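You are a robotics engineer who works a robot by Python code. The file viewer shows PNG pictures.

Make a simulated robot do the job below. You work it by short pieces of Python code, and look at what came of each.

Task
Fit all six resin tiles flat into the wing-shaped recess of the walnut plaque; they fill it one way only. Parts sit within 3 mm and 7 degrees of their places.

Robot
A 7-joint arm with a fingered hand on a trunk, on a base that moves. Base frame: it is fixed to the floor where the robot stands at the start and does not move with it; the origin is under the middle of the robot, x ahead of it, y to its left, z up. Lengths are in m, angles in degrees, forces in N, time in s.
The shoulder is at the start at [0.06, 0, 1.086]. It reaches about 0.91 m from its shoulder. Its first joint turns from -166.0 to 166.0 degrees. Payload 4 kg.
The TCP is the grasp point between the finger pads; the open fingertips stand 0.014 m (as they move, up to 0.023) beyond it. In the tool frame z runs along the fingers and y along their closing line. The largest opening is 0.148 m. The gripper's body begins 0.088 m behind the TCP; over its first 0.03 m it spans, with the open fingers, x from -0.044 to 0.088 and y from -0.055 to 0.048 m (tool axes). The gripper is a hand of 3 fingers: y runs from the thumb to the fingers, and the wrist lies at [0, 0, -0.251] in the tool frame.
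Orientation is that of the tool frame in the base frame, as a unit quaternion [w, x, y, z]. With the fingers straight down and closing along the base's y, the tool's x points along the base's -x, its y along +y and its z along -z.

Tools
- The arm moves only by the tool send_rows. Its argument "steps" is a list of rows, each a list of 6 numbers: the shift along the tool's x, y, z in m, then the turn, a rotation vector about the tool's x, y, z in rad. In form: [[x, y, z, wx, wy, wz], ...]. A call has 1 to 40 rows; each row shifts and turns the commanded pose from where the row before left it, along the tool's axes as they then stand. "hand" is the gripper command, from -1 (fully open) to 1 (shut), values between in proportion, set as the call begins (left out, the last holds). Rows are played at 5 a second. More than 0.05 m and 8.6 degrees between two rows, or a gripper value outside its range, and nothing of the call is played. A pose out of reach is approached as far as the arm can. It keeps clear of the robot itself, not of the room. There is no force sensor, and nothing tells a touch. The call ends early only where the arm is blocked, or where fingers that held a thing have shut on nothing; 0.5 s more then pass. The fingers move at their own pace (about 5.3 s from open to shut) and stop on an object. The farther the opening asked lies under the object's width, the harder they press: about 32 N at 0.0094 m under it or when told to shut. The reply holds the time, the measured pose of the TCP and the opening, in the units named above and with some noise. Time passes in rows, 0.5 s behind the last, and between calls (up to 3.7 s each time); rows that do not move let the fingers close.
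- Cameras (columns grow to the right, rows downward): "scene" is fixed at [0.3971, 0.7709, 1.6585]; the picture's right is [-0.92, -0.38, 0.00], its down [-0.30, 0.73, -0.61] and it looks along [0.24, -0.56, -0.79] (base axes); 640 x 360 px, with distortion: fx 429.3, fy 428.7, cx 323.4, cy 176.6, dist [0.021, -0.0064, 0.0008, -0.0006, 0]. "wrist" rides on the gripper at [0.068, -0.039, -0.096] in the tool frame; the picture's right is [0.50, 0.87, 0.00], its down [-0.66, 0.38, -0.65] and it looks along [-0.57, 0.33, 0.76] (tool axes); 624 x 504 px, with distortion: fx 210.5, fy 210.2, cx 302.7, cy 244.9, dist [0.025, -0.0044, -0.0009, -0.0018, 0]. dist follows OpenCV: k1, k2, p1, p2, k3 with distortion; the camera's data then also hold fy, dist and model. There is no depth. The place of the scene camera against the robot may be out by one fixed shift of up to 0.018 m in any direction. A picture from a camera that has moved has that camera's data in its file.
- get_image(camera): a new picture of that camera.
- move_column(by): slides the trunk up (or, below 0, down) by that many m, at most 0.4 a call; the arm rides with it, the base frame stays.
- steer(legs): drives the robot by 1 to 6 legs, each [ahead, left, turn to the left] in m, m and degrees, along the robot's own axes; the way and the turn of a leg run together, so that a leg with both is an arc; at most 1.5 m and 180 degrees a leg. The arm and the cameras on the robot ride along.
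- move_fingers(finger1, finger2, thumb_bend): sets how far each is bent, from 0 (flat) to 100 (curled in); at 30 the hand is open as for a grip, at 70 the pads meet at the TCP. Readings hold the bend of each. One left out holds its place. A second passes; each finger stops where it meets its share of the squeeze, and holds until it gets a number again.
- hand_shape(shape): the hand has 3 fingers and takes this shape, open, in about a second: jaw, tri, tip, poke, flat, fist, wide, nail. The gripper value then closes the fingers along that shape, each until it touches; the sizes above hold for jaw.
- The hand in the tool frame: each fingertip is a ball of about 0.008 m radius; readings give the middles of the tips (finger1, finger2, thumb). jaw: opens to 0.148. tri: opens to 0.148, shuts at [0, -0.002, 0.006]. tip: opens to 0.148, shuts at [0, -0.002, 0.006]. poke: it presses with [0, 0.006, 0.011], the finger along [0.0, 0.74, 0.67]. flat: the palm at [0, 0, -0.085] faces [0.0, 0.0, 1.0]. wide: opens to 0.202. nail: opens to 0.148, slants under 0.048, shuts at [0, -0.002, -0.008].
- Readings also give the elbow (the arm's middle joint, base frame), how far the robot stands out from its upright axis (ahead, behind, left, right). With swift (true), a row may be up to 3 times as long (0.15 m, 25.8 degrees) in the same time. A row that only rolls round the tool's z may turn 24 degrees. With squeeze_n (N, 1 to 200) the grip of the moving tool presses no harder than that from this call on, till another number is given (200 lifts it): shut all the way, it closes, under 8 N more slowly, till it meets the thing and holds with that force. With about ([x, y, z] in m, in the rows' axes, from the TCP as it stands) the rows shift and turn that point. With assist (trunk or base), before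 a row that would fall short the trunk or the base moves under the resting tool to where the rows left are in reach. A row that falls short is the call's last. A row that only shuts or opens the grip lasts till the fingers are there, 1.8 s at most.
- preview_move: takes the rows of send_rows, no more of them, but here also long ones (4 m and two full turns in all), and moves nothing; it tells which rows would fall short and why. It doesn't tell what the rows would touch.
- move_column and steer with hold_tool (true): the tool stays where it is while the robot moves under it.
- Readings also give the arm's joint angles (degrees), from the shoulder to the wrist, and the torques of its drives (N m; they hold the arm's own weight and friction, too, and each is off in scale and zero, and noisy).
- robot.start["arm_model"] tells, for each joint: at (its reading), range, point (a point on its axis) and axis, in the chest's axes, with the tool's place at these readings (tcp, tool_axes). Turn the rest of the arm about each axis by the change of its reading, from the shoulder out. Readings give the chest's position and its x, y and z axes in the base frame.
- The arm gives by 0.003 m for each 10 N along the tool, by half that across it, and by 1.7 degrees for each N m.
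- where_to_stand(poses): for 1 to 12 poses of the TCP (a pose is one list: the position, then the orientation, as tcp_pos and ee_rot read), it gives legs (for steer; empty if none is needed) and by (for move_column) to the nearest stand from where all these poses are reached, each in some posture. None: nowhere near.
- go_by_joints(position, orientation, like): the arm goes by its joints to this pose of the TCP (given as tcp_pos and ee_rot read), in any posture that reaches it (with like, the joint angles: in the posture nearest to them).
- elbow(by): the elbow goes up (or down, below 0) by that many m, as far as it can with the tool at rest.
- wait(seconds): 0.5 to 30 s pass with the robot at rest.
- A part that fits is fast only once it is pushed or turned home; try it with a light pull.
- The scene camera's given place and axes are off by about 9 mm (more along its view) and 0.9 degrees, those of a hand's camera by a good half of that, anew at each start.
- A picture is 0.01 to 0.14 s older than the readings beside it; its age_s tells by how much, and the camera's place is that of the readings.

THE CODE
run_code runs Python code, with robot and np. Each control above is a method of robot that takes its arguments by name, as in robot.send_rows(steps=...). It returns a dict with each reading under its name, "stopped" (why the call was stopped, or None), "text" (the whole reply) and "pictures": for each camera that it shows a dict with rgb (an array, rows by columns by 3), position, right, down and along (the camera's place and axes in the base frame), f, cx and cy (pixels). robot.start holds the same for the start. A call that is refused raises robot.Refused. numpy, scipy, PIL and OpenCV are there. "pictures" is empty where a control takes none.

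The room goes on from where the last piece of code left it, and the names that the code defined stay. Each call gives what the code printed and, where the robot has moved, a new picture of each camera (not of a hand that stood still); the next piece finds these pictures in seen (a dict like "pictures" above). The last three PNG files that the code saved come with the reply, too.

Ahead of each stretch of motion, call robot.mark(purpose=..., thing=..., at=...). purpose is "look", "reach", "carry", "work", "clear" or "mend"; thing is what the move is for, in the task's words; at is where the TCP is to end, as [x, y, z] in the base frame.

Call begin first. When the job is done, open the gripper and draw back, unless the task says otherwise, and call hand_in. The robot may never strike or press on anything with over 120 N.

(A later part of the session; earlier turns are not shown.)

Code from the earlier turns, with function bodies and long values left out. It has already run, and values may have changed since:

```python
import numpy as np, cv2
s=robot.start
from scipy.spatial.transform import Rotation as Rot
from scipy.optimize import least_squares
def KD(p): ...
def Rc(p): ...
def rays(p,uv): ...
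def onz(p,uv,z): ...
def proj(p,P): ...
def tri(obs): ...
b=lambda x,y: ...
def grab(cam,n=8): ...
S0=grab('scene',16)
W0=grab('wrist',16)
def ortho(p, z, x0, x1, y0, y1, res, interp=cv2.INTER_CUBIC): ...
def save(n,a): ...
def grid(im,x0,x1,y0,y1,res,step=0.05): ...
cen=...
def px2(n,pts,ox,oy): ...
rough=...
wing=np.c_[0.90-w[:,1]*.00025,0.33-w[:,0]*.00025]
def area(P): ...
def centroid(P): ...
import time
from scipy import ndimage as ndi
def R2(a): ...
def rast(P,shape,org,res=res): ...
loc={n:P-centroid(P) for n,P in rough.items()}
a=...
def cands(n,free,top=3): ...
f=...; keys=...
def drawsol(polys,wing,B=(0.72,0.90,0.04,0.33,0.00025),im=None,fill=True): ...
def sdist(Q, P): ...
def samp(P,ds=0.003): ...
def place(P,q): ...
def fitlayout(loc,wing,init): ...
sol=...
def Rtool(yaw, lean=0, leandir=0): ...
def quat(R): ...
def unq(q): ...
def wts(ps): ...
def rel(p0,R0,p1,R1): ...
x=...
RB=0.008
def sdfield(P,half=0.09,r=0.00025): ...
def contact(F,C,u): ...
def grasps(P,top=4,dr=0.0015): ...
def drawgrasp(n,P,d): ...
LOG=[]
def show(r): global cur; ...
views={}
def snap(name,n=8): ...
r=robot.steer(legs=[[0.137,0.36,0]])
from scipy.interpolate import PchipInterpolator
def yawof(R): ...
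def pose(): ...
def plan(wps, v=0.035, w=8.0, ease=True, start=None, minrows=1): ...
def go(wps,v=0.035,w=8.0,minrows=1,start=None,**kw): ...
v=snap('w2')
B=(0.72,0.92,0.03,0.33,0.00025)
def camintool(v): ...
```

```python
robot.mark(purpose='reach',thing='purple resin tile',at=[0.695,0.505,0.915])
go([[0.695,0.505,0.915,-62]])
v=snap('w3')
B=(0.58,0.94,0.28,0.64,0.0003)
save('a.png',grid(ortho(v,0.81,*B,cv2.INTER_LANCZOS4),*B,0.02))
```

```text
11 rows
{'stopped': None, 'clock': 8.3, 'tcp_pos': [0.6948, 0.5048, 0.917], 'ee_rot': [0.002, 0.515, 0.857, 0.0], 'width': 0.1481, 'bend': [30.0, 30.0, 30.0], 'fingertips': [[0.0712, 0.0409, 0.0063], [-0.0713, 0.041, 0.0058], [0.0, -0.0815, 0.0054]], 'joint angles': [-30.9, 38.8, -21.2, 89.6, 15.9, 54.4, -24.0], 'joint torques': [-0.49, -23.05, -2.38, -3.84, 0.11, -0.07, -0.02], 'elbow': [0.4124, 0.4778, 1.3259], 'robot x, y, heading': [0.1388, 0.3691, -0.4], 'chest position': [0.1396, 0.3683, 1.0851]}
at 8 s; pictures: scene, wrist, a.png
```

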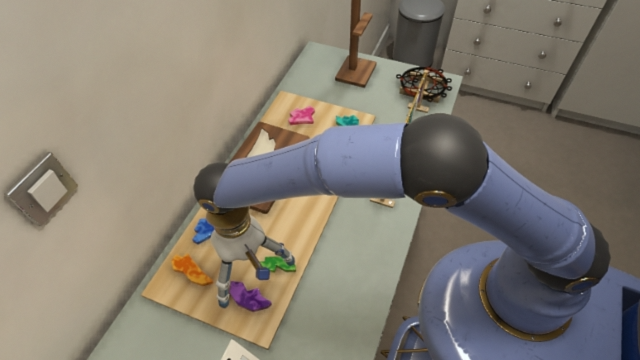

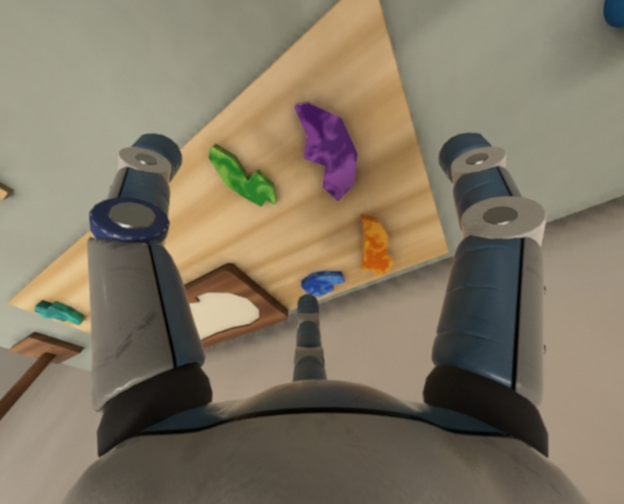

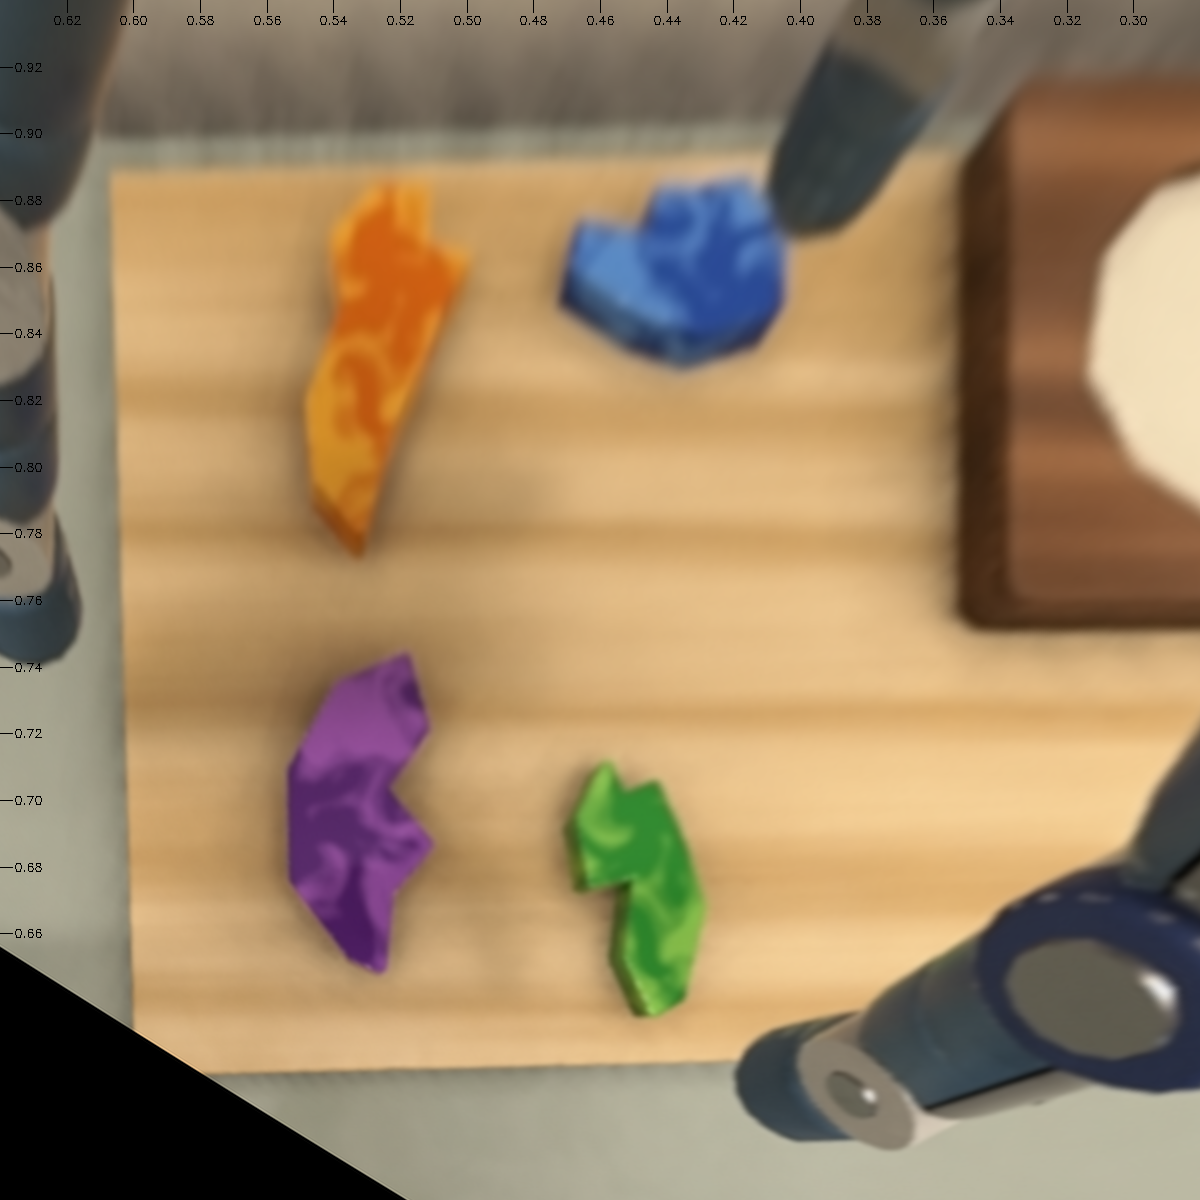

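```python
def o2w(B,pts,z):
    pts=np.array(pts,float); return np.c_[B[1]-pts[:,1]*B[4],B[3]-pts[:,0]*B[4],np.full(len(pts),z)]
B2=(0.72,0.92,0.03,0.33,0.00025);B3=(0.58,0.94,0.28,0.64,0.0003)
wing2=proj(views['w2'],o2w(B2,[(325,122),(460,155),(640,161),(805,146),(938,113),(900,218),(829,270),(856,297),(795,360),(712,385),(733,432),(658,478),(568,470),(578,530),(488,561),(403,524),(383,577),(278,570),(175,503),(110,392),(128,255),(200,157)],0.815))
t3=dict(purple=[(410,652),(430,724),(390,789),(435,845),(396,892),(386,968),(350,955),(290,879),(288,770),(335,682)],
green=[(607,759),(624,790),(657,780),(688,843),(707,908),(686,997),(657,1014),(643,1011),(618,955),(635,877),(586,887),(574,825)],
blue=[(580,218),(640,230),(655,187),(750,177),(787,240),(783,285),(760,320),(685,337),(628,318),(565,275)],
orange=[(378,184),(432,183),(433,240),(475,255),(425,355),(388,440),(360,535),(311,485),(304,400),(335,295),(330,225)])
t3={n:proj(views['w3'],o2w(B3,p,0.81)) for n,p in t3.items()}
wz=lambda P,z:np.c_[P,np.full(len(P),z)]
views['S']=S0
obs=[]
for n,u,v_ in [('NR',a(1022,222),b(442,475)),('FR',a(641,124),b(320,697)),('NL',a(595,1157),b(1160,745)),('FL',a(86,941),b(935,872))]: obs+=[('S',(0,n),u),('w0',(0,n),v_)]
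obs+=[('w1',(0,'NR'),(91,111)),('w1',(0,'NL'),(397,255)),('w1',(0,'FL'),(333,311)),('w3',(0,'FL'),(448,252)),('w3',(0,'NR'),(9,301))]
for i,u in enumerate(proj(S0,wz(wing,0.815))): obs+=[('S',(1,i),u),('w2',(1,i),wing2[i])]
for n,pairs in dict(purple=[(0,0),(1,1),(2,2),(3,3),(8,7),(9,8),(10,9)],green=[(0,0),(2,2),(4,4),(5,5),(9,10)],blue=[(2,2),(3,3)],orange=[(1,1),(3,3)]).items():
    us=proj(S0,wz(rough[n],0.812))
    for i,j in pairs: obs+=[('S',(2,n,j),us[i]),('w3',(2,n,j),t3[n][j])]
obs+=[('w3',(1,19),proj(views['w3'],o2w(B3,[(1085,375)],0.81))[0]),('w3',(1,18),proj(views['w3'],o2w(B3,[(1135,468)],0.81))[0]),('w3',(1,20),proj(views['w3'],o2w(B3,[(1102,258)],0.81))[0])]
for u in views.values():
    U,_,Vt=np.linalg.svd(Rc(u)); u['R']=U@Vt
def corr(p,e,d=None):
    R=p['R']; pos=p['position']+R@e[:3]; R=R@Rot.from_rotvec(e[3:]).as_matrix()
    if d is not None: pos=pos+d[:3]; R=Rot.from_rotvec(d[3:]).as_matrix()@R
    q=dict(p); q.update(position=pos,right=R[:,0],down=R[:,1],along=R[:,2],R=R); return q
keys=sorted({o[1] for o in obs},key=str); wv=['w0','w1','w2','w3']
x0=np.r_[np.zeros(12+24),0.803,0.817,0.812,np.concatenate([onz(views[[o for o in obs if o[1]==k][-1][0]],[[o for o in obs if o[1]==k][-1][2]],0.81)[0,:2] for k in keys])]
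def camsof(x): return {'S':corr(S0,x[:6]),**{k:corr(views[k],x[6:12],x[12+6*i:18+6*i]) for i,k in enumerate(wv)}}
def f(x):
    C=camsof(x); P=x[39:].reshape(-1,2)
    r=[(proj(C[vn],np.r_[P[keys.index(k)],x[36+k[0]]])[0]-u)/0.6 for vn,k,u in obs]
    return np.r_[np.concatenate(r),x[:3]/.015,x[3:6]/.012,x[6:9]/.004,x[9:12]/.007,(x[12:36].reshape(-1,6)/[.0007,.0007,.0007,.002,.002,.002]).ravel()]
o=least_squares(f,x0,loss='soft_l1',x_scale=0.001); x=o.x; sd=np.sqrt(np.diag(np.linalg.inv(o.jac.T@o.jac)))
np.set_printoptions(suppress=True,linewidth=160,precision=4)
print(np.sqrt(np.mean(o.fun**2)),x[:6],x[6:12],sd[6:12],x[12:36].reshape(-1,6),x[36:39],sd[36:39],sep='\n')
C0=camsof(x);xc=x.copy(); PP={k:p for k,p in zip(keys,x[39:].reshape(-1,2))}
print({k:p for k,p in PP.items() if k[0]==0 or k in((1,0),(1,4),(1,19))})
```

```text
Traceback (most recent call last):
  File "code16", line 14, in <module>
    for n,u,v_ in [('NR',a(1022,222),b(442,475)),('FR',a(641,124),b(320,697)),('NL',a(595,1157),b(1160,745)),('FL',a(86,941),b(935,872))]: obs+=[('S',(0,n),u),('w0',(0,n),v_)]
                         ~^^^^^^^^^^
TypeError: 'int' object is not callable
at 8 s; pictures: none, as the robot has not moved
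```

```python
fa=lambda x,y:np.array([120+(x+.5)/4-.5,60+(y+.5)/4-.5]); fb=lambda x,y:np.array([150+(x+.5)/4-.5,130+(y+.5)/4-.5])
obs=[]
for n,u,v_ in [('NR',fa(1022,222),fb(442,475)),('FR',fa(641,124),fb(320,697)),('NL',fa(595,1157),fb(1160,745)),('FL',fa(86,941),fb(935,872))]: obs+=[('S',(0,n),u),('w0',(0,n),v_)]
obs+=[('w1',(0,'NR'),(91,111)),('w1',(0,'NL'),(397,255)),('w1',(0,'FL'),(333,311)),('w3',(0,'FL'),(448,252)),('w3',(0,'NR'),(9,301))]
for i,u in enumerate(proj(S0,wz(wing,0.815))): obs+=[('S',(1,i),u),('w2',(1,i),wing2[i])]
for n,pairs in dict(purple=[(0,0),(1,1),(2,2),(3,3),(8,7),(9,8),(10,9)],green=[(0,0),(2,2),(4,4),(5,5),(9,10)],blue=[(2,2),(3,3)],orange=[(1,1),(3,3)]).items():
    us=proj(S0,wz(rough[n],0.812))
    for i,j in pairs: obs+=[('S',(2,n,j),us[i]),('w3',(2,n,j),t3[n][j])]
obs+=[('w3',(1,19),proj(views['w3'],o2w(B3,[(1085,375)],0.81))[0]),('w3',(1,18),proj(views['w3'],o2w(B3,[(1135,468)],0.81))[0]),('w3',(1,20),proj(views['w3'],o2w(B3,[(1102,258)],0.81))[0])]
for u in views.values():
    U,_,Vt=np.linalg.svd(Rc(u)); u['R']=U@Vt
def corr(p,e,d=None):
    R=p['R']; pos=p['position']+R@e[:3]; R=R@Rot.from_rotvec(e[3:]).as_matrix()
    if d is not None: pos=pos+d[:3]; R=Rot.from_rotvec(d[3:]).as_matrix()@R
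    q=dict(p); q.update(position=pos,right=R[:,0],down=R[:,1],along=R[:,2],R=R); return q
keys=sorted({o[1] for o in obs},key=str); wv=['w0','w1','w2','w3']
x0=np.r_[np.zeros(12+24),0.803,0.817,0.812,np.concatenate([onz(views[[o for o in obs if o[1]==k][-1][0]],[[o for o in obs if o[1]==k][-1][2]],0.81)[0,:2] for k in keys])]
def camsof(x): return {'S':corr(S0,x[:6]),**{k:corr(views[k],x[6:12],x[12+6*i:18+6*i]) for i,k in enumerate(wv)}}
def f(x):
    C=camsof(x); P=x[39:].reshape(-1,2)
    r=[(proj(C[vn],np.r_[P[keys.index(k)],x[36+k[0]]])[0]-u)/0.6 for vn,k,u in obs]
    return np.r_[np.concatenate(r),x[:3]/.015,x[3:6]/.012,x[6:9]/.004,x[9:12]/.007,(x[12:36].reshape(-1,6)/[.0007,.0007,.0007,.002,.002,.002]).ravel()]
o=least_squares(f,x0,loss='soft_l1',x_scale=0.001); x=o.x; sd=np.sqrt(np.diag(np.linalg.inv(o.jac.T@o.jac)))
np.set_printoptions(suppress=True,linewidth=160,precision=4)
print(np.sqrt(np.mean(o.fun**2)),x[:6],x[6:12],sd[6:12],x[12:36].reshape(-1,6),x[36:39],sd[36:39],sep='\n')
C0=camsof(x);xc=x.copy(); PP={k:p for k,p in zip(keys,x[39:].reshape(-1,2))}
print({k:p for k,p in PP.items() if k[0]==0 or k in((1,0),(1,4),(1,19))})
```

```text
0.6826806921227815
[-0.0076  0.0052 -0.0041 -0.0022 -0.0224  0.0015]
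[-0.0023  0.0021  0.0017  0.0034 -0.0039 -0.0087]
[0.0027 0.0039 0.0038 0.0035 0.0033 0.004 ]
[[-0.0002  0.     -0.      0.0008  0.0007 -0.0004]
 [ 0.      0.     -0.0002 -0.0016  0.0007  0.0029]
 [ 0.0003 -0.      0.0004  0.0004 -0.0012  0.0001]
 [-0.0002 -0.     -0.0001 -0.0009  0.0005 -0.0014]]
[0.7852 0.8049 0.7984]
[0.0054 0.005  0.0054]
{(0, 'FL'): array([0.9155, 0.6088]), (0, 'FR'): array([ 0.9356, -0.0839]), (0, 'NL'): array([0.6138, 0.6016]), (0, 'NR'): array([ 0.6348, -0.0947]), (1, 0): array([0.9026, 0.2493]), (1, 19): array([0.8319, 0.3049]), (1, 4): array([0.9066, 0.088 ])}
at 8 s; pictures: none, as the robot has not moved
```

```python
def ccw(P):
    return P if np.sum(P[:,0]*np.roll(P[:,1],-1)-P[:,1]*np.roll(P[:,0],-1))>0 else P[::-1].copy()
M={}  # model parameters
M['eS']=xc[:6].copy();M['eW']=xc[6:12].copy()
for i,k in enumerate(wv): M['d_'+k]=xc[12+6*i:18+6*i].copy()
M['h']=np.array([0.789,0.0155,0.005,0.010])  # board z, plaque height, recess depth, tile thickness
M['wing']=ccw(np.array([PP[(1,i)] for i in range(22)]))
for n in t3: M['P_'+n]=ccw(onz(C0['w3'],t3[n],0.799)[:,:2])
for n in('pink','teal'): M['P_'+n]=ccw(onz(C0['S'],proj(S0,wz(rough[n],0.812)),0.799)[:,:2])
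bc=np.array([PP[(0,k)] for k in('NR','FR','FL','NL')]); M['board']=np.r_[bc.mean(0),0.029,0.150,0.346]
pc=onz(C0['w2'],proj(views['w2'],o2w(B2,[(1012,657),(1010,46),(15,40),(20,660)],0.815)),0.8045)[:,:2]; print(pc)
M['plaq']=np.r_[pc.mean(0),0.005,np.linalg.norm(pc[1]-pc[0])/2,np.linalg.norm(pc[2]-pc[1])/2]
M['bias']=np.zeros(8)
def rect(q): return place(np.array([[-1,-1],[1,-1],[1,1],[-1,1]])*q[3:5],q)
def cam(vn,M_=None):
    M_=M_ or M
    if vn.startswith('S'): return corr(views[vn],M_['eS'])
    return corr(views[vn],M_['eW'],M_.get('d_'+vn))
mk=np.zeros((504,624),np.uint8)
for P in ([(135,130),(175,128),(187,155),(174,200),(176,250),(208,360),(215,400),(290,378),(293,293),(322,290),(329,378),(420,398),(430,350),(450,240),(448,195),(433,150),(455,128),(487,130),(510,155),(520,195),(550,210),(552,440),(590,504),(55,504),(92,450),(85,205),(105,195),(116,150)],): cv2.fillPoly(mk,[np.array(P,np.int32)],1)
for k in wv: views[k]['mask']=mk; views[k]['tiles']=list(cen)
S0['mask']=np.zeros((360,640),np.uint8); S0['tiles']=list(cen)
def geom(M_,ob):
    z0,hp,dr,t=M_['h']
    if ob=='board': return rect(M_['board']),z0,z0
    if ob=='plaq': return rect(M_['plaq']),z0,z0+hp
    if ob=='wing': return M_['wing'],z0+hp-dr,z0+hp
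    return M_['P_'+ob],z0,z0+t
def overlay(vn,box,sc,extra=None,obs_=None,M_=None):
    M_=M_ or M; c=cam(vn,M_); x0,y0,x1,y1=box
    im=np.ascontiguousarray(np.clip(cv2.resize(c['rgb'][y0:y1,x0:x1],None,fx=sc,fy=sc,interpolation=cv2.INTER_LANCZOS4),0,255).astype(np.uint8))
    f=lambda uv:np.round(np.clip((uv-[x0,y0]+.5)*sc-.5,-1e4,1e4)*16).astype(np.int32)
    G=[geom(M_,ob) for ob in ['board','plaq','wing']+c['tiles']]+(extra or [])
    for P,zl,zh in G:
        Q=np.vstack([np.linspace(a_,b_,8) for a_,b_ in zip(P,np.roll(P,-1,0))])
        cc=(wz(Q,zh)-c['position'])@c['R']
        if (cc[:,2]<0.3*np.linalg.norm(cc,axis=1)).any(): continue
        cv2.polylines(im,[f(proj(c,wz(Q,zl)))],True,(0,255,255),1,cv2.LINE_AA,shift=4)
        cv2.polylines(im,[f(proj(c,wz(Q,zh)))],True,(255,255,255),1,cv2.LINE_AA,shift=4)
    for (v_,ob),E in (obs_ or {}).items():
        if v_==vn:
            for u in f(E['uv']): cv2.circle(im,tuple(int(t) for t in u),24,(255,0,0),-1,cv2.LINE_AA,shift=4)
    return im
def sampim(im,uv):
    return np.stack([ndi.map_coordinates(im[...,k],[uv[...,1],uv[...,0]],order=3,mode='nearest',prefilter=False) for k in range(3)],-1)
def measure(vn,ob,rng=2.5):
    c=cam(vn); V=views[vn]
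    if 'spl' not in V: V['spl']=np.stack([ndi.spline_filter(V['rgb'][...,k].astype(float)) for k in range(3)],-1)
    P,zl,zh=geom(M,ob); o=c['position']; out=dict(i=[],t=[],top=[],uv=[],n=[],w=[]); Hh,Ww=V['mask'].shape
    others=[geom(M,k) for k in ['plaq']+V['tiles'] if k!=ob and not(ob=='wing' and k=='plaq')]+V.get('extra',[])
    for i in range(len(P)):
        A,Bq=P[i],P[(i+1)%len(P)]; L=np.linalg.norm(Bq-A); e=(Bq-A)/L; nn=np.array([e[1],-e[0]])
        facing=(o[:2]-A)@nn>0
        top=(facing if ob=='wing' else not facing); z=zh if top else zl
        ts=np.linspace(0,1,300); X=wz(A+ts[:,None]*(Bq-A),z); cc=(X-o)@c['R']; ok=cc[:,2]>0.45*np.linalg.norm(cc,axis=1)
        if ok.sum()<3: continue
        ts=ts[ok];X=X[ok]; uv=proj(c,X); sL=np.r_[0,np.cumsum(np.linalg.norm(np.diff(uv,axis=0),axis=1))]
        step={'board':8,'plaq':4}.get(ob,1.5)
        if sL[-1]<3.6: continue
        tt=np.interp(np.linspace(1.7,sL[-1]-1.7,max(1,int((sL[-1]-3.4)/step)+1)),sL,ts)
        if ob=='plaq': tt=tt[(tt*L>0.014)&((1-tt)*L>0.014)]
        if not len(tt): continue
        X=wz(A+tt[:,None]*(Bq-A),z); uv=proj(c,X); tg=proj(c,X+np.r_[e,0]*1e-4)-uv; tg/=np.linalg.norm(tg,axis=1)[:,None]
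        n=np.c_[tg[:,1],-tg[:,0]]; n*=np.sign(((proj(c,X+np.r_[nn,0]*1e-4)-uv)*n).sum(1))[:,None]
        ok=(uv[:,0]>5)&(uv[:,0]<Ww-6)&(uv[:,1]>5)&(uv[:,1]<Hh-6)
        ok&=V['mask'][np.clip(uv[:,1],0,Hh-1).astype(int),np.clip(uv[:,0],0,Ww-1).astype(int)]==0
        for off in (-3,0,3):
            for Q,l_,h_ in others:
                for zz in np.linspace(l_,h_,3): ok&=sdist(onz(c,uv+off*n,zz)[:,:2],Q)>0
        for off in(0.7,2.2):
            for zz in np.linspace(zl,zh,4):
                if ob=='wing': ok&=sdist(onz(c,uv-off*n,zz)[:,:2],P)<0
                else: ok&=sdist(onz(c,uv+off*n,zz)[:,:2],P)>0
        if ob=='plaq': ok&=sdist(onz(c,uv+3*n,zl)[:,:2],rect(M['board']))<0
        side=np.abs(((proj(c,wz(X[:,:2],zl))-proj(c,wz(X[:,:2],zh)))*n).sum(1))*(not top)
        ss=np.arange(-rng-2,rng+2.01,0.1)
        for k in np.where(ok)[0]:
            pr=np.mean([sampim(V['spl'],uv[k]+ss[:,None]*n[k]+d*tg[k]) for d in(-.6,0,.6)],0)
            m=len(ss)//2; d=pr[m+20]-pr[m-20]
            if np.linalg.norm(d)<22: continue
            g=np.gradient(pr@d/np.linalg.norm(d),0.1); j=20+g[20:-20].argmax()
            if j in(20,len(ss)-21) or g[j]<8: continue
            wgt=np.clip(g[j-15:j+16]-0.5*g[j],0,None); sx=(wgt*ss[j-15:j+16]).sum()/wgt.sum()
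            out['i'].append(i);out['t'].append(tt[k]);out['top'].append(top);out['uv'].append(uv[k]+sx*n[k]);out['n'].append(n[k]);out['w'].append(min(1,g[j]/30))
    return {k:np.array(v_) for k,v_ in out.items()}
def resid(M_,c,vn,ob,E):
    P,zl,zh=geom(M_,ob); i=E['i']; X=P[i]+E['t'][:,None]*(P[(i+1)%len(P)]-P[i])
    uv=proj(c,np.c_[X,np.where(E['top'],zh,zl)])
    bi={'board':0,'plaq':1,'wing':2}.get(ob,3)+4*vn.startswith('S')
    return (((uv-E['uv'])*E['n']).sum(1)+M_['bias'][bi])*E['w']
PRI=dict(eS=np.r_[[.015]*3,[.014]*3],eW=np.r_[[.004]*3,[.007]*3],bias=np.full(8,0.08))
DSIG=np.array([.0005,.0005,.0005,.0015,.0015,.0015])
EXTRA=[]
def fit(OB,free,sig=0.3,vs=0.002):
    sizes=[M[k].size for k in free]; idx=np.r_[0,np.cumsum(sizes)]; x0=np.concatenate([M[k].ravel() for k in free])
    def un(x): return {**M,**{k:x[idx[i]:idx[i+1]].reshape(M[k].shape) for i,k in enumerate(free)}}
    vns={k[0] for k in OB}
    def f(x):
        M_=un(x); C={vn:cam(vn,M_) for vn in vns}
        r=np.concatenate([resid(M_,C[vn],vn,ob,E) for (vn,ob),E in OB.items()])/sig
        r=[np.sign(r)*np.sqrt(np.log1p(r*r))]
        for k in free:
            if k in PRI: r.append(M_[k]/PRI[k])
            elif k.startswith('d_'): r.append(M_[k]/DSIG)
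            elif k.startswith('P_') or k=='wing': r.append((M_[k]-M[k]).ravel()/vs)
        for g in EXTRA: r.append(g(M_))
        return np.concatenate(r)
    o=least_squares(f,x0,x_scale=0.001,max_nfev=12,method='trf')
    M.update(un(o.x)); sd=np.sqrt(np.diag(np.linalg.pinv(o.jac.T@o.jac)))
    return {k:sd[idx[i]:idx[i+1]] for i,k in enumerate(free)}
def measall(vns,rng):
    OB={}
    for vn in vns:
        for ob in ['board','plaq','wing']+views[vn]['tiles']:
            E=measure(vn,ob,rng)
            if len(E['i']): OB[vn,ob]=E
    return OB
t_=time.time()
for rng in(3,2,1.2):
    OB=measall(['S']+wv,rng); SD=fit(OB,list(M),sig=0.5 if rng==3 else 0.3)
    print(M['h'],time.time()-t_)
def report():
    for k in M:
        if not(k.startswith('P_') or k=='wing') and k in SD: print(k,M[k],SD[k] if not k.startswith('d_') else '')
report()
print({k:(len(E['i']),round(float(np.median(np.abs(resid(M,cam(k[0]),*k,E)))),2)) for k,E in OB.items()})
save('a.png',overlay('w3',(180,85,460,350),5,obs_=OB)); save('b.png',overlay('w2',(0,0,624,300),2.5,obs_=OB)); save('c.png',overlay('S',(135,85,385,355),5,obs_=OB))
```

```text
[[0.7641 0.0676]
 [0.9253 0.0689]
 [0.9232 0.33  ]
 [0.7613 0.3282]]
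[0.7871 0.0179 0.0034 0.0114] 13.709136247634888
[0.7847 0.0191 0.0034 0.0128] 28.262176990509033
[0.7844 0.019  0.004  0.0126] 39.821420431137085
eS [-0.0102 -0.0027 -0.0125 -0.0093 -0.0182 -0.0005] [0.0015 0.0027 0.0032 0.0012 0.0013 0.001 ]
eW [-0.0031  0.0023  0.0023  0.0065 -0.0039 -0.0018] [0.0004 0.0026 0.0029 0.0009 0.0009 0.001 ]
d_w0 [ 0.0004  0.0003 -0.      0.0006 -0.0008 -0.0007] 
d_w1 [ 0.0003 -0.0004 -0.0003 -0.0004  0.0004  0.0009] 
d_w2 [ 0.0005  0.0002 -0.0003 -0.0006  0.0004 -0.0004] 
d_w3 [-0.0008  0.0007  0.0006  0.0005  0.      0.0001] 
h [0.7844 0.019  0.004  0.0126] [0.0039 0.0002 0.0003 0.0001]
board [0.7747 0.2575 0.0237 0.1516 0.3491] [0.0002 0.0002 0.0009 0.0002 0.0003]
plaq [10.7207  0.2318  0.0034  9.9574  0.1303] [0.3176 0.0107 0.0011 0.3175 0.0002]
bias [ 0.0375 -0.232   0.1236 -0.2261  0.0422 -0.1276  0.031  -0.0856] [0.0516 0.0593 0.0477 0.0323 0.0514 0.0517 0.0407 0.0302]
{('S', 'board'): (81, 0.1), ('S', 'plaq'): (45, 0.08), ('S', 'wing'): (95, 0.06), ('S', 'orange'): (51, 0.11), ('S', 'blue'): (35, 0.08), ('S', 'purple'): (59, 0.19), ('S', 'green'): (41, 0.14), ('S', 'pink'): (27, 0.09), ('S', 'teal'): (23, 0.2), ('w0', 'board'): (35, 0.14), ('w0', 'plaq'): (19, 0.29), ('w0', 'wing'): (24, 0.08), ('w0', 'orange'): (19, 0.13), ('w0', 'blue'): (6, 0.15), ('w0', 'purple'): (21, 0.12), ('w0', 'green'): (14, 0.15), ('w0', 'pink'): (20, 0.22), ('w0', 'teal'): (21, 0.15), ('w1', 'board'): (57, 0.11), ('w1', 'plaq'): (34, 0.33), ('w1', 'wing'): (96, 0.06), ('w1', 'orange'): (19, 0.2), ('w1', 'blue'): (13, 0.12), ('w1', 'purple'): (35, 0.15), ('w1', 'green'): (24, 0.15), ('w1', 'teal'): (9, 0.05), ('w2', 'board'): (38, 0.08), ('w2', 'plaq'): (92, 0.08), ('w2', 'wing'): (240, 0.03), ('w2', 'orange'): (33, 0.09), ('w2', 'blue'): (25, 0.07), ('w2',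 'purple'): (48, 0.1), ('w2', 'green'): (137, 0.07), ('w2', 'pink'): (18, 0.1), ('w2', 'teal'): (119, 0.06), ('w3', 'board'): (92, 0.1), ('w3', 'plaq'): (28, 0.6), ('w3', 'wing'): (84, 0.05), ('w3', 'orange'): (76, 0.11), ('w3', 'blue'): (42, 0.05), ('w3', 'purple'): (153, 0.07), ('w3', 'green'): (117, 0.07), ('w3', 'teal'): (52, 0.11)}
at 8 s; pictures: a.png, b.png, c.png
```

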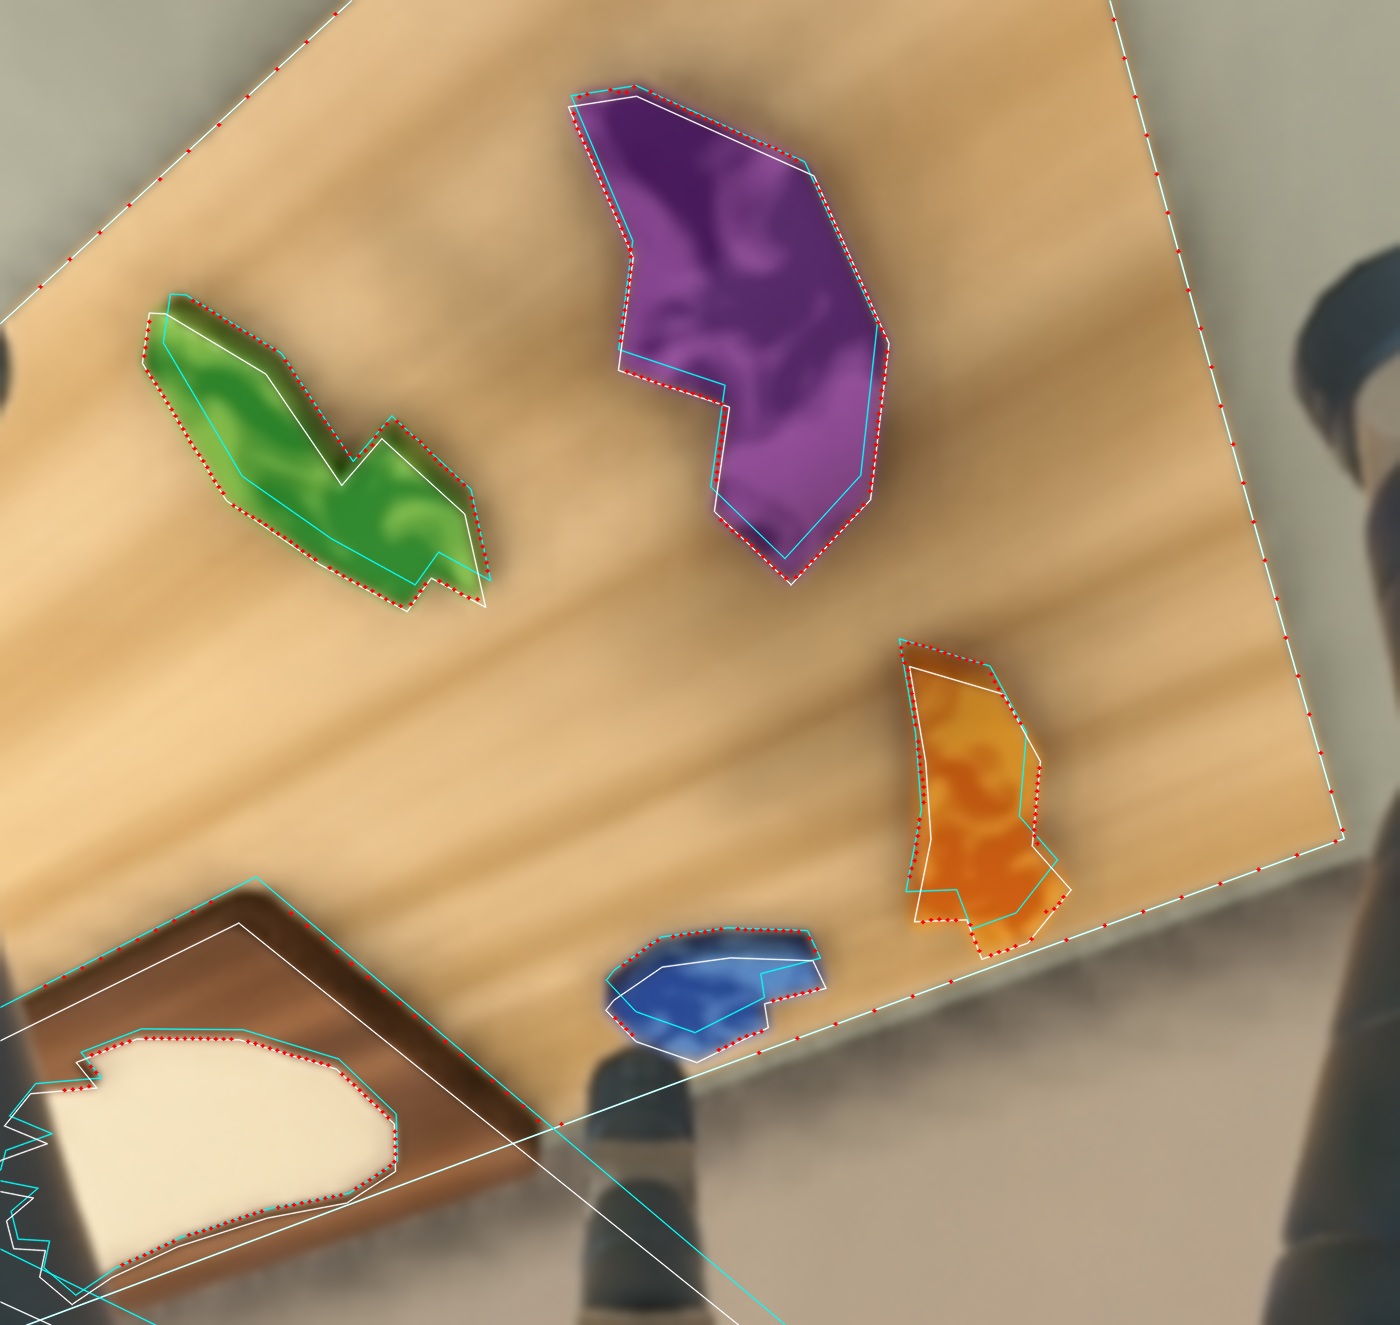

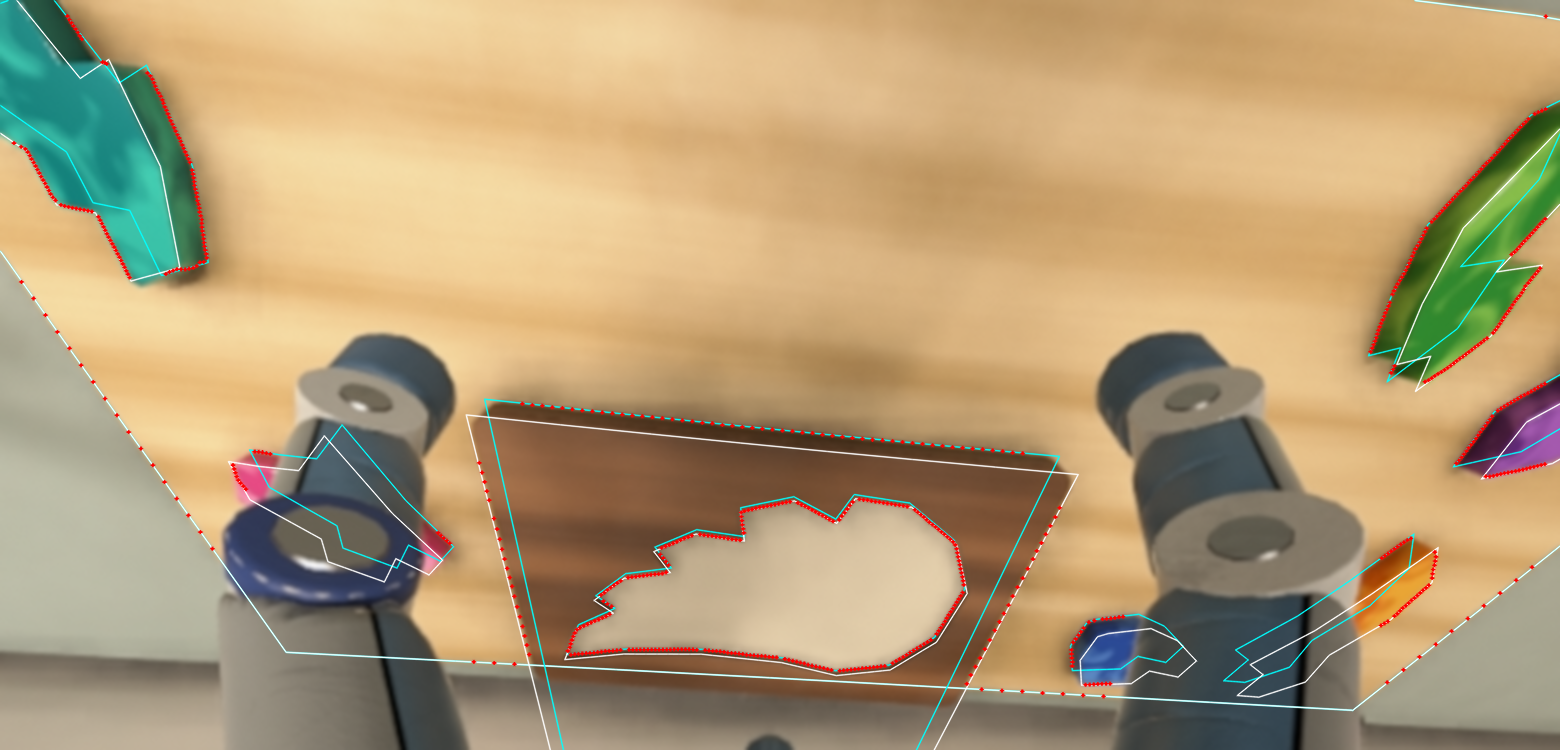

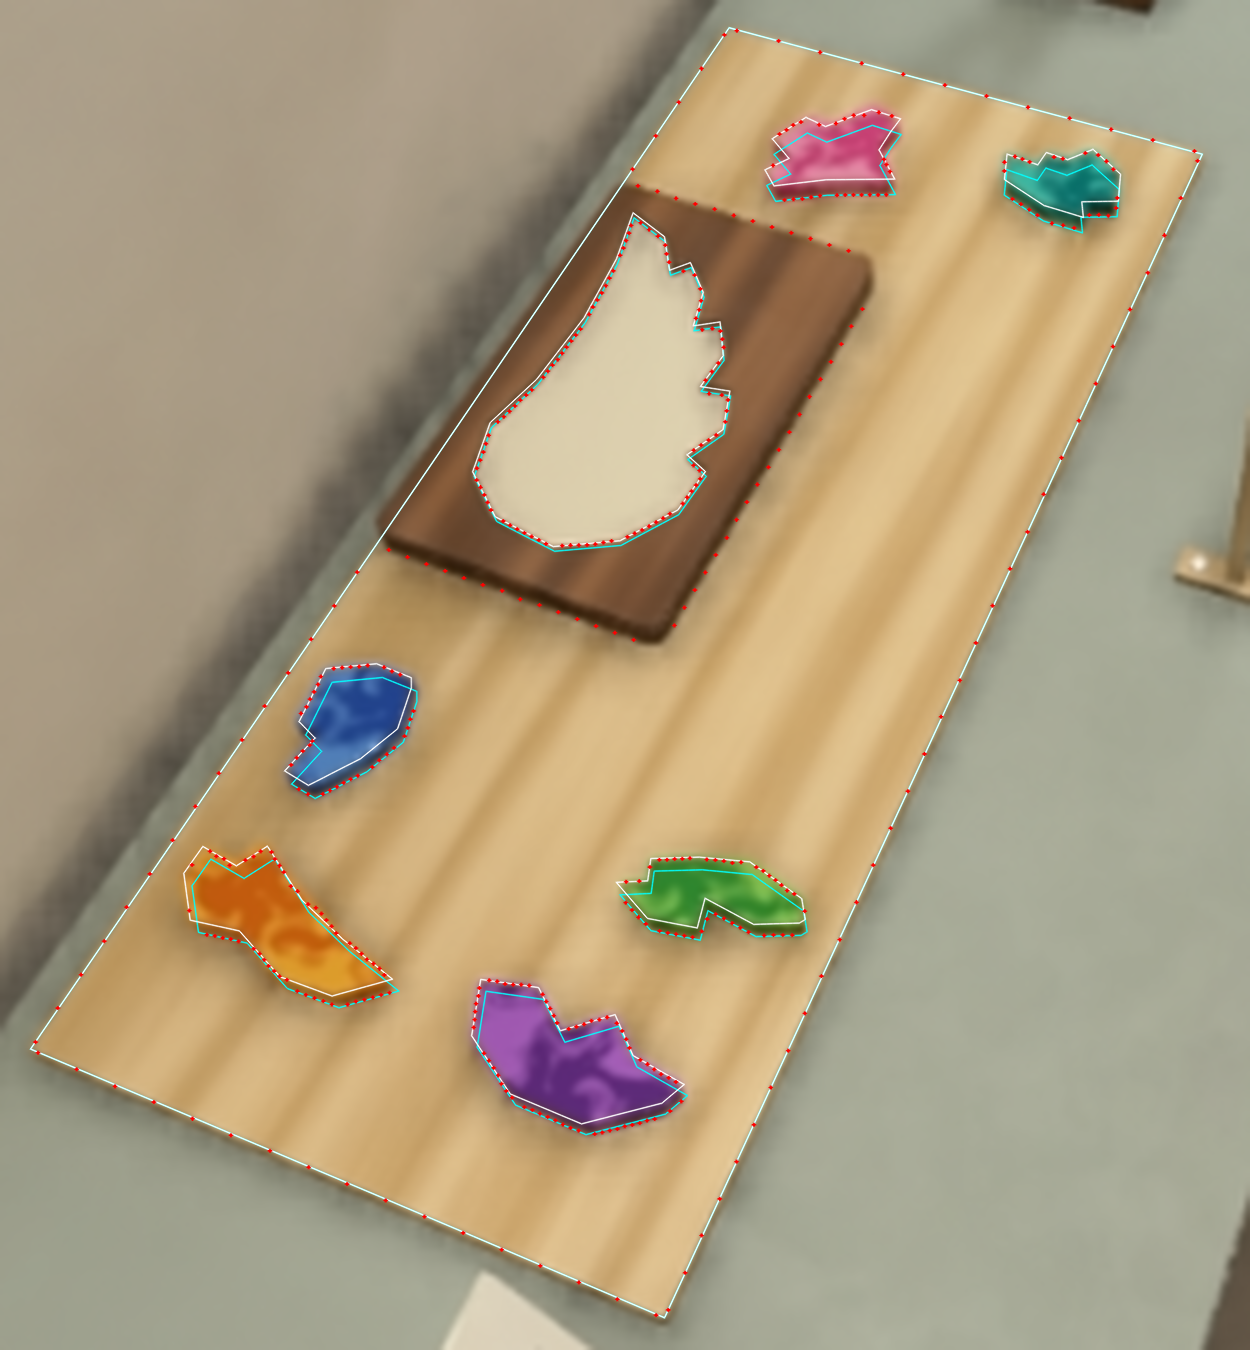

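```python
M['plaq']=np.array([0.8445,0.1985,0.0034,0.081,0.1303]); M['hb']=np.array([0.002]); 
def geom(M_,ob):
    z0,hp,dr,t=M_['h']
    if ob=='board': return rect(M_['board']),z0-M_['hb'][0],z0
    if ob=='plaq': return rect(M_['plaq']),z0,z0+hp
    if ob=='wing': return M_['wing'],z0+hp-dr,z0+hp
    return M_['P_'+ob],z0,z0+t
EXTRA=[lambda M_:np.array([(M_['plaq'][3]-0.081)/0.001])]
for rng in(2,1.2):
    OB=measall(['S']+wv,rng); SD=fit(OB,list(M))
report()
# nominal camera pose in the tool frame
CT=np.mean([camintool(views[k])[0] for k in wv],0); CR=Rot.from_matrix([camintool(views[k])[1] for k in wv]).mean().as_matrix(); print(CT,[camintool(views[k])[0] for k in wv])
def toolcam(v,M_=None):
    q=dict(v); q['position']=CT.copy(); q['R']=CR; return corr(q,(M_ or M)['eW'])
def ballpts(c,X,r=RB):
    d=X-c['position']; D=np.linalg.norm(d); d=d/D; u=np.cross(d,[0,0.3,1]); u/=np.linalg.norm(u); w_=np.cross(d,u); a_=np.linspace(0,2*np.pi,40)
    return proj(c,X+r/np.sqrt(1-(r/D)**2)*(np.cos(a_)[:,None]*u+np.sin(a_)[:,None]*w_))
def crop(c,ctr,half,sc,curves):
    x0,y0=int(ctr[0])-half,int(ctr[1])-half
    im=cv2.warpAffine(c['rgb'],np.array([[sc,0,(.5-x0)*sc-.5],[0,sc,(.5-y0)*sc-.5]]),(2*half*sc,2*half*sc),flags=cv2.INTER_LANCZOS4)
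    im=np.ascontiguousarray(np.clip(im,0,255).astype(np.uint8))
    for uv in curves: cv2.polylines(im,[np.round(((uv-[x0,y0]+.5)*sc-.5)*16).astype(np.int32)],True,(255,0,0),1,cv2.LINE_AA,shift=4)
    return im
c=toolcam(views['w2']); row=[crop(c,proj(c,X)[0],40,5,[ballpts(c,np.array(X))]) for X in cur['fingertips']]
rows=[np.hstack(row)]
for k in('w1','w3'):
    u=views[k]; c=cam('S'); c['rgb']=u['scene']['rgb']; Xs=unq(u['read']['ee_rot']).apply(u['read']['fingertips'])+u['read']['tcp_pos']
    rows.append(np.hstack([crop(c,proj(c,X)[0],20,10,[ballpts(c,X)]) for X in Xs]))
save('a.png',np.vstack(rows))
B=(0.3,0.55,0.05,0.6,0.0004)
save('b.png',np.vstack([grid(ortho(cam('w1'),z,*B),*B,0.02) for z in(0.782,0.33)]))
```

```text
eS [-0.0101 -0.0022 -0.013  -0.0092 -0.018   0.0012] [0.0015 0.0028 0.0032 0.0012 0.0013 0.0011]
eW [-0.0025  0.0019  0.0022  0.0061 -0.005  -0.0009] [0.0004 0.0026 0.0029 0.0009 0.0009 0.001 ]
d_w0 [ 0.0003  0.0002  0.      0.0006 -0.0005  0.    ] 
d_w1 [-0.0002 -0.0002 -0.0003 -0.0003 -0.0001  0.0009] 
d_w2 [ 0.0005 -0.     -0.0001 -0.0007  0.0007 -0.0009] 
d_w3 [-0.0004  0.0004  0.0004  0.0005 -0.0002 -0.0001] 
h [0.7844 0.0189 0.0041 0.0124] [0.0039 0.0002 0.0003 0.0001]
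board [0.7747 0.2574 0.0222 0.1516 0.3492] [0.0003 0.0002 0.0009 0.0002 0.0003]
plaq [0.8441 0.198  0.0016 0.081  0.1303] [0.001  0.0002 0.0011 0.001  0.0002]
bias [-0.0304 -0.2282  0.1279 -0.2151 -0.0099 -0.1232  0.0305 -0.0921] [0.0553 0.0591 0.048  0.0322 0.0539 0.0517 0.0406 0.0295]
hb [0.0018] [0.0004]
[ 0.0665 -0.0391 -0.0966] [array([ 0.0666, -0.0403, -0.0967]), array([ 0.0664, -0.0385, -0.0979]), array([ 0.0658, -0.0386, -0.0965]), array([ 0.0671, -0.0391, -0.0954])]
at 8 s; pictures: a.png, b.png
```

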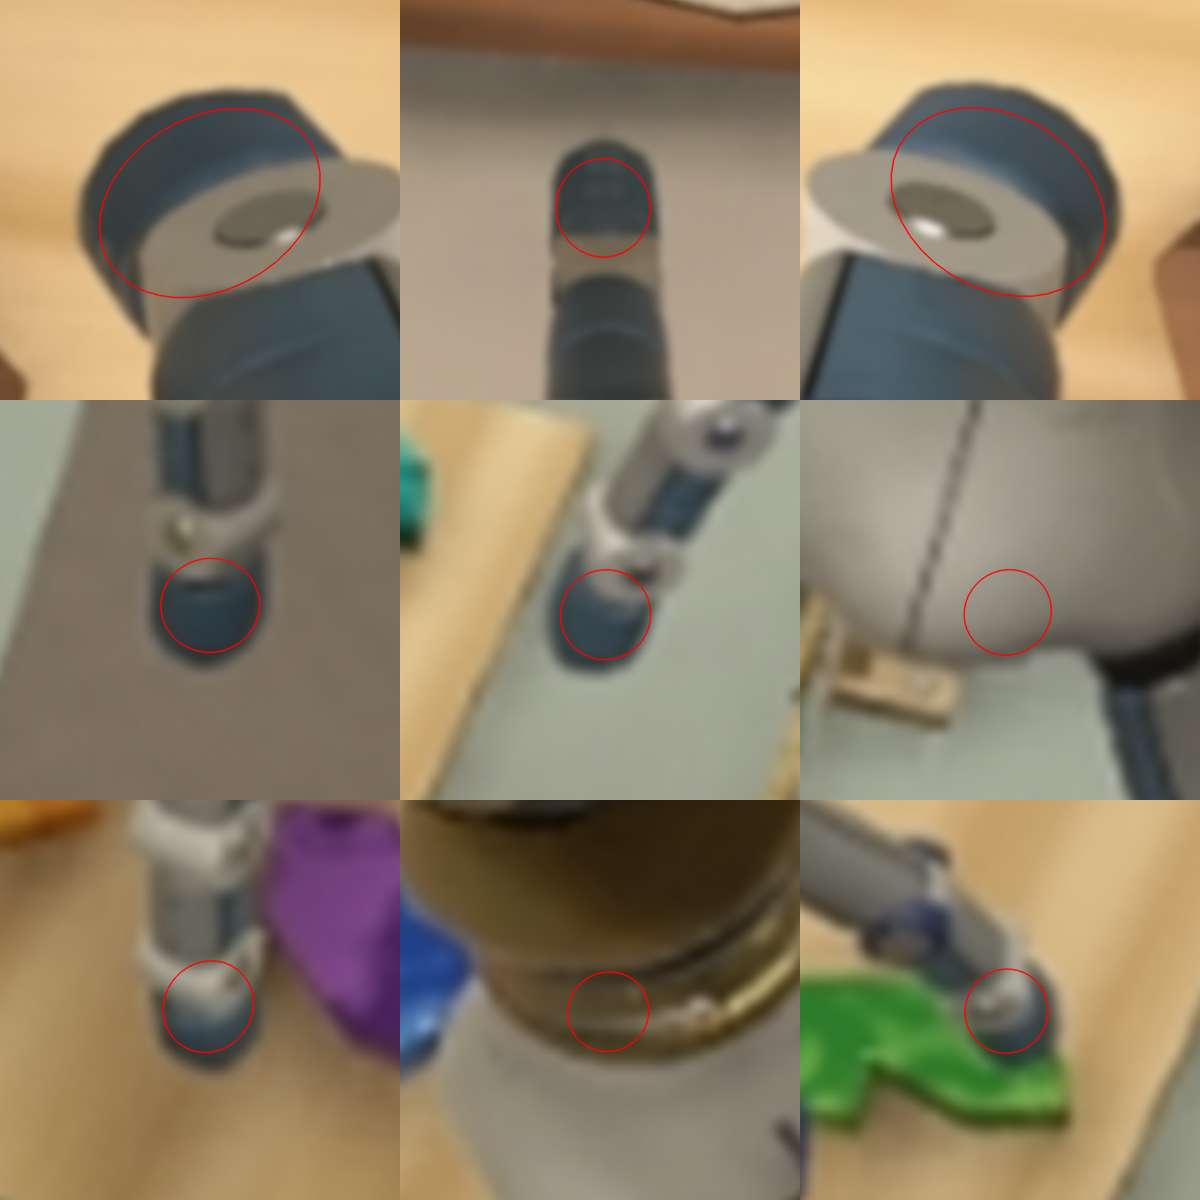

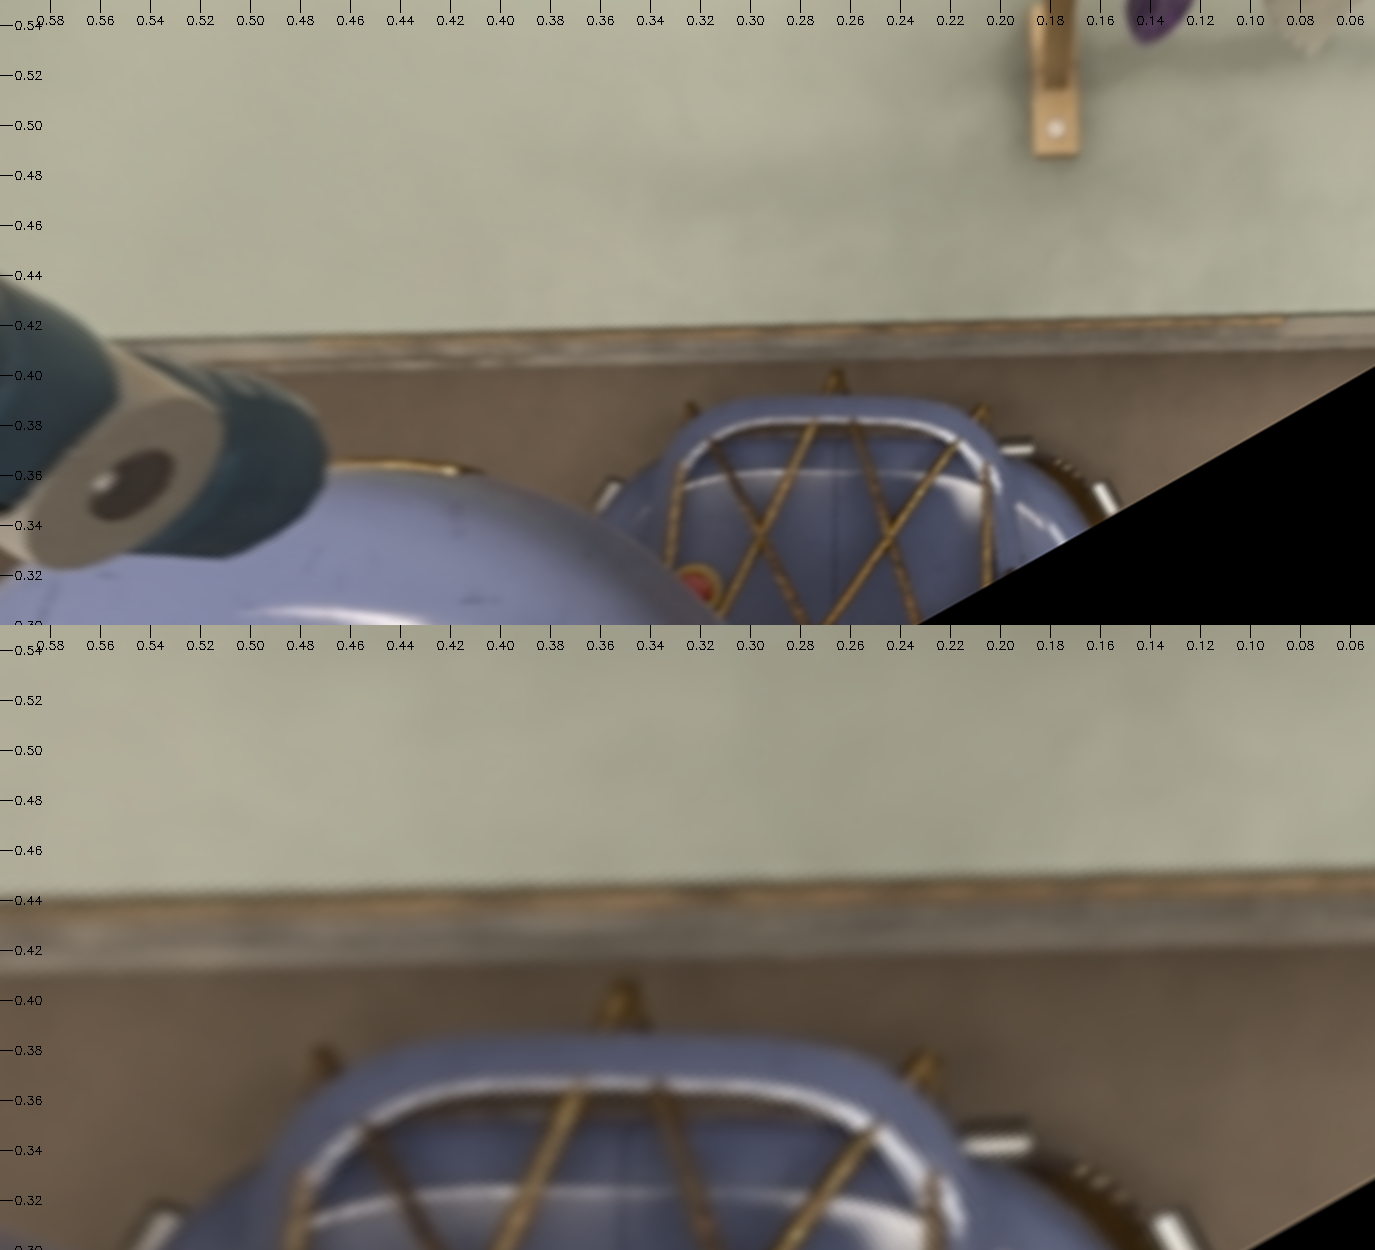

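```python
def relayout(init=None):
    global sol,loc,gap
    loc={n:M['P_'+n]-REF[n] for n in REF}
    sol,gap,rms=fitlayout(loc,M['wing'],init or sol)
    print('gap',gap,'rms',rms,{n:(q[:2].round(4).tolist(),round(float(np.degrees(q[2])),2)) for n,q in sol.items()})
REF={n:centroid(M['P_'+n]) for n in sol}; print(REF)
sh=centroid(M['wing'])-centroid(wing)
relayout({n:np.r_[q[:2]+sh,(q[2]+np.pi)%(2*np.pi)-np.pi] for n,q in sol.items()})
BW=(0.77,0.925,0.07,0.325,0.00018)
save('a.png',drawsol({n:place(loc[n],q) for n,q in sol.items()},M['wing'],BW))
row=[]
for n,vs in(('teal',['w2','S','w0']),('pink',['w2','S','w0'])):
    x,y=REF[n]; B=(x-.05,x+.05,y-.05,y+.05,0.0002)
    row.append(np.hstack([drawsol({n:M['P_'+n]},None,B,ortho(cam(k),M['h'][0]+M['h'][3],*B,cv2.INTER_LANCZOS4),False) for k in vs]))
save('b.png',np.vstack(row))
G=grasps(loc['purple'],4)
for d in G: print(round(d['cost']),d['th'],(d['c']*1000).round(),(d['r']*1000).round(1),d['al'].round(),d['worst'].round())
save('c.png',np.hstack([drawgrasp('purple',loc['purple'],d) for d in G]))
```

```text
{'purple': array([0.7019, 0.5285]), 'pink': array([ 0.8235, -0.0059]), 'orange': array([0.8495, 0.5232]), 'blue': array([0.8753, 0.4221]), 'green': array([0.6776, 0.4366]), 'teal': array([ 0.6922, -0.0334])}
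gap 0.0011776804334442347 rms 0.8154924573790958 {'purple': ([0.8515, 0.2777], -8.29), 'pink': ([0.8696, 0.225], -125.49), 'orange': ([0.8756, 0.1463], 118.19), 'blue': ([0.814, 0.2461], -120.43), 'green': ([0.8392, 0.151], 110.88), 'teal': ([0.8205, 0.2012], -41.46)}
40 40 [-8.  6.] [34.4 34.6 33.6] [ 21. -32.  30.] [21. 32. 30.]
41 84 [ 5. -6.] [36.8 37.2 38. ] [  7.  26. -40.] [ 7. 26. 40.]
50 56 [-20.   2.] [34.3 36.  34.8] [ 35. -21.  14.] [35. 25. 14.]
51 26 [-1.  6.] [34.9 35.4 34.2] [ 35. -18.  44.] [35. 18. 44.]
at 8 s; pictures: a.png, b.png, c.png
```

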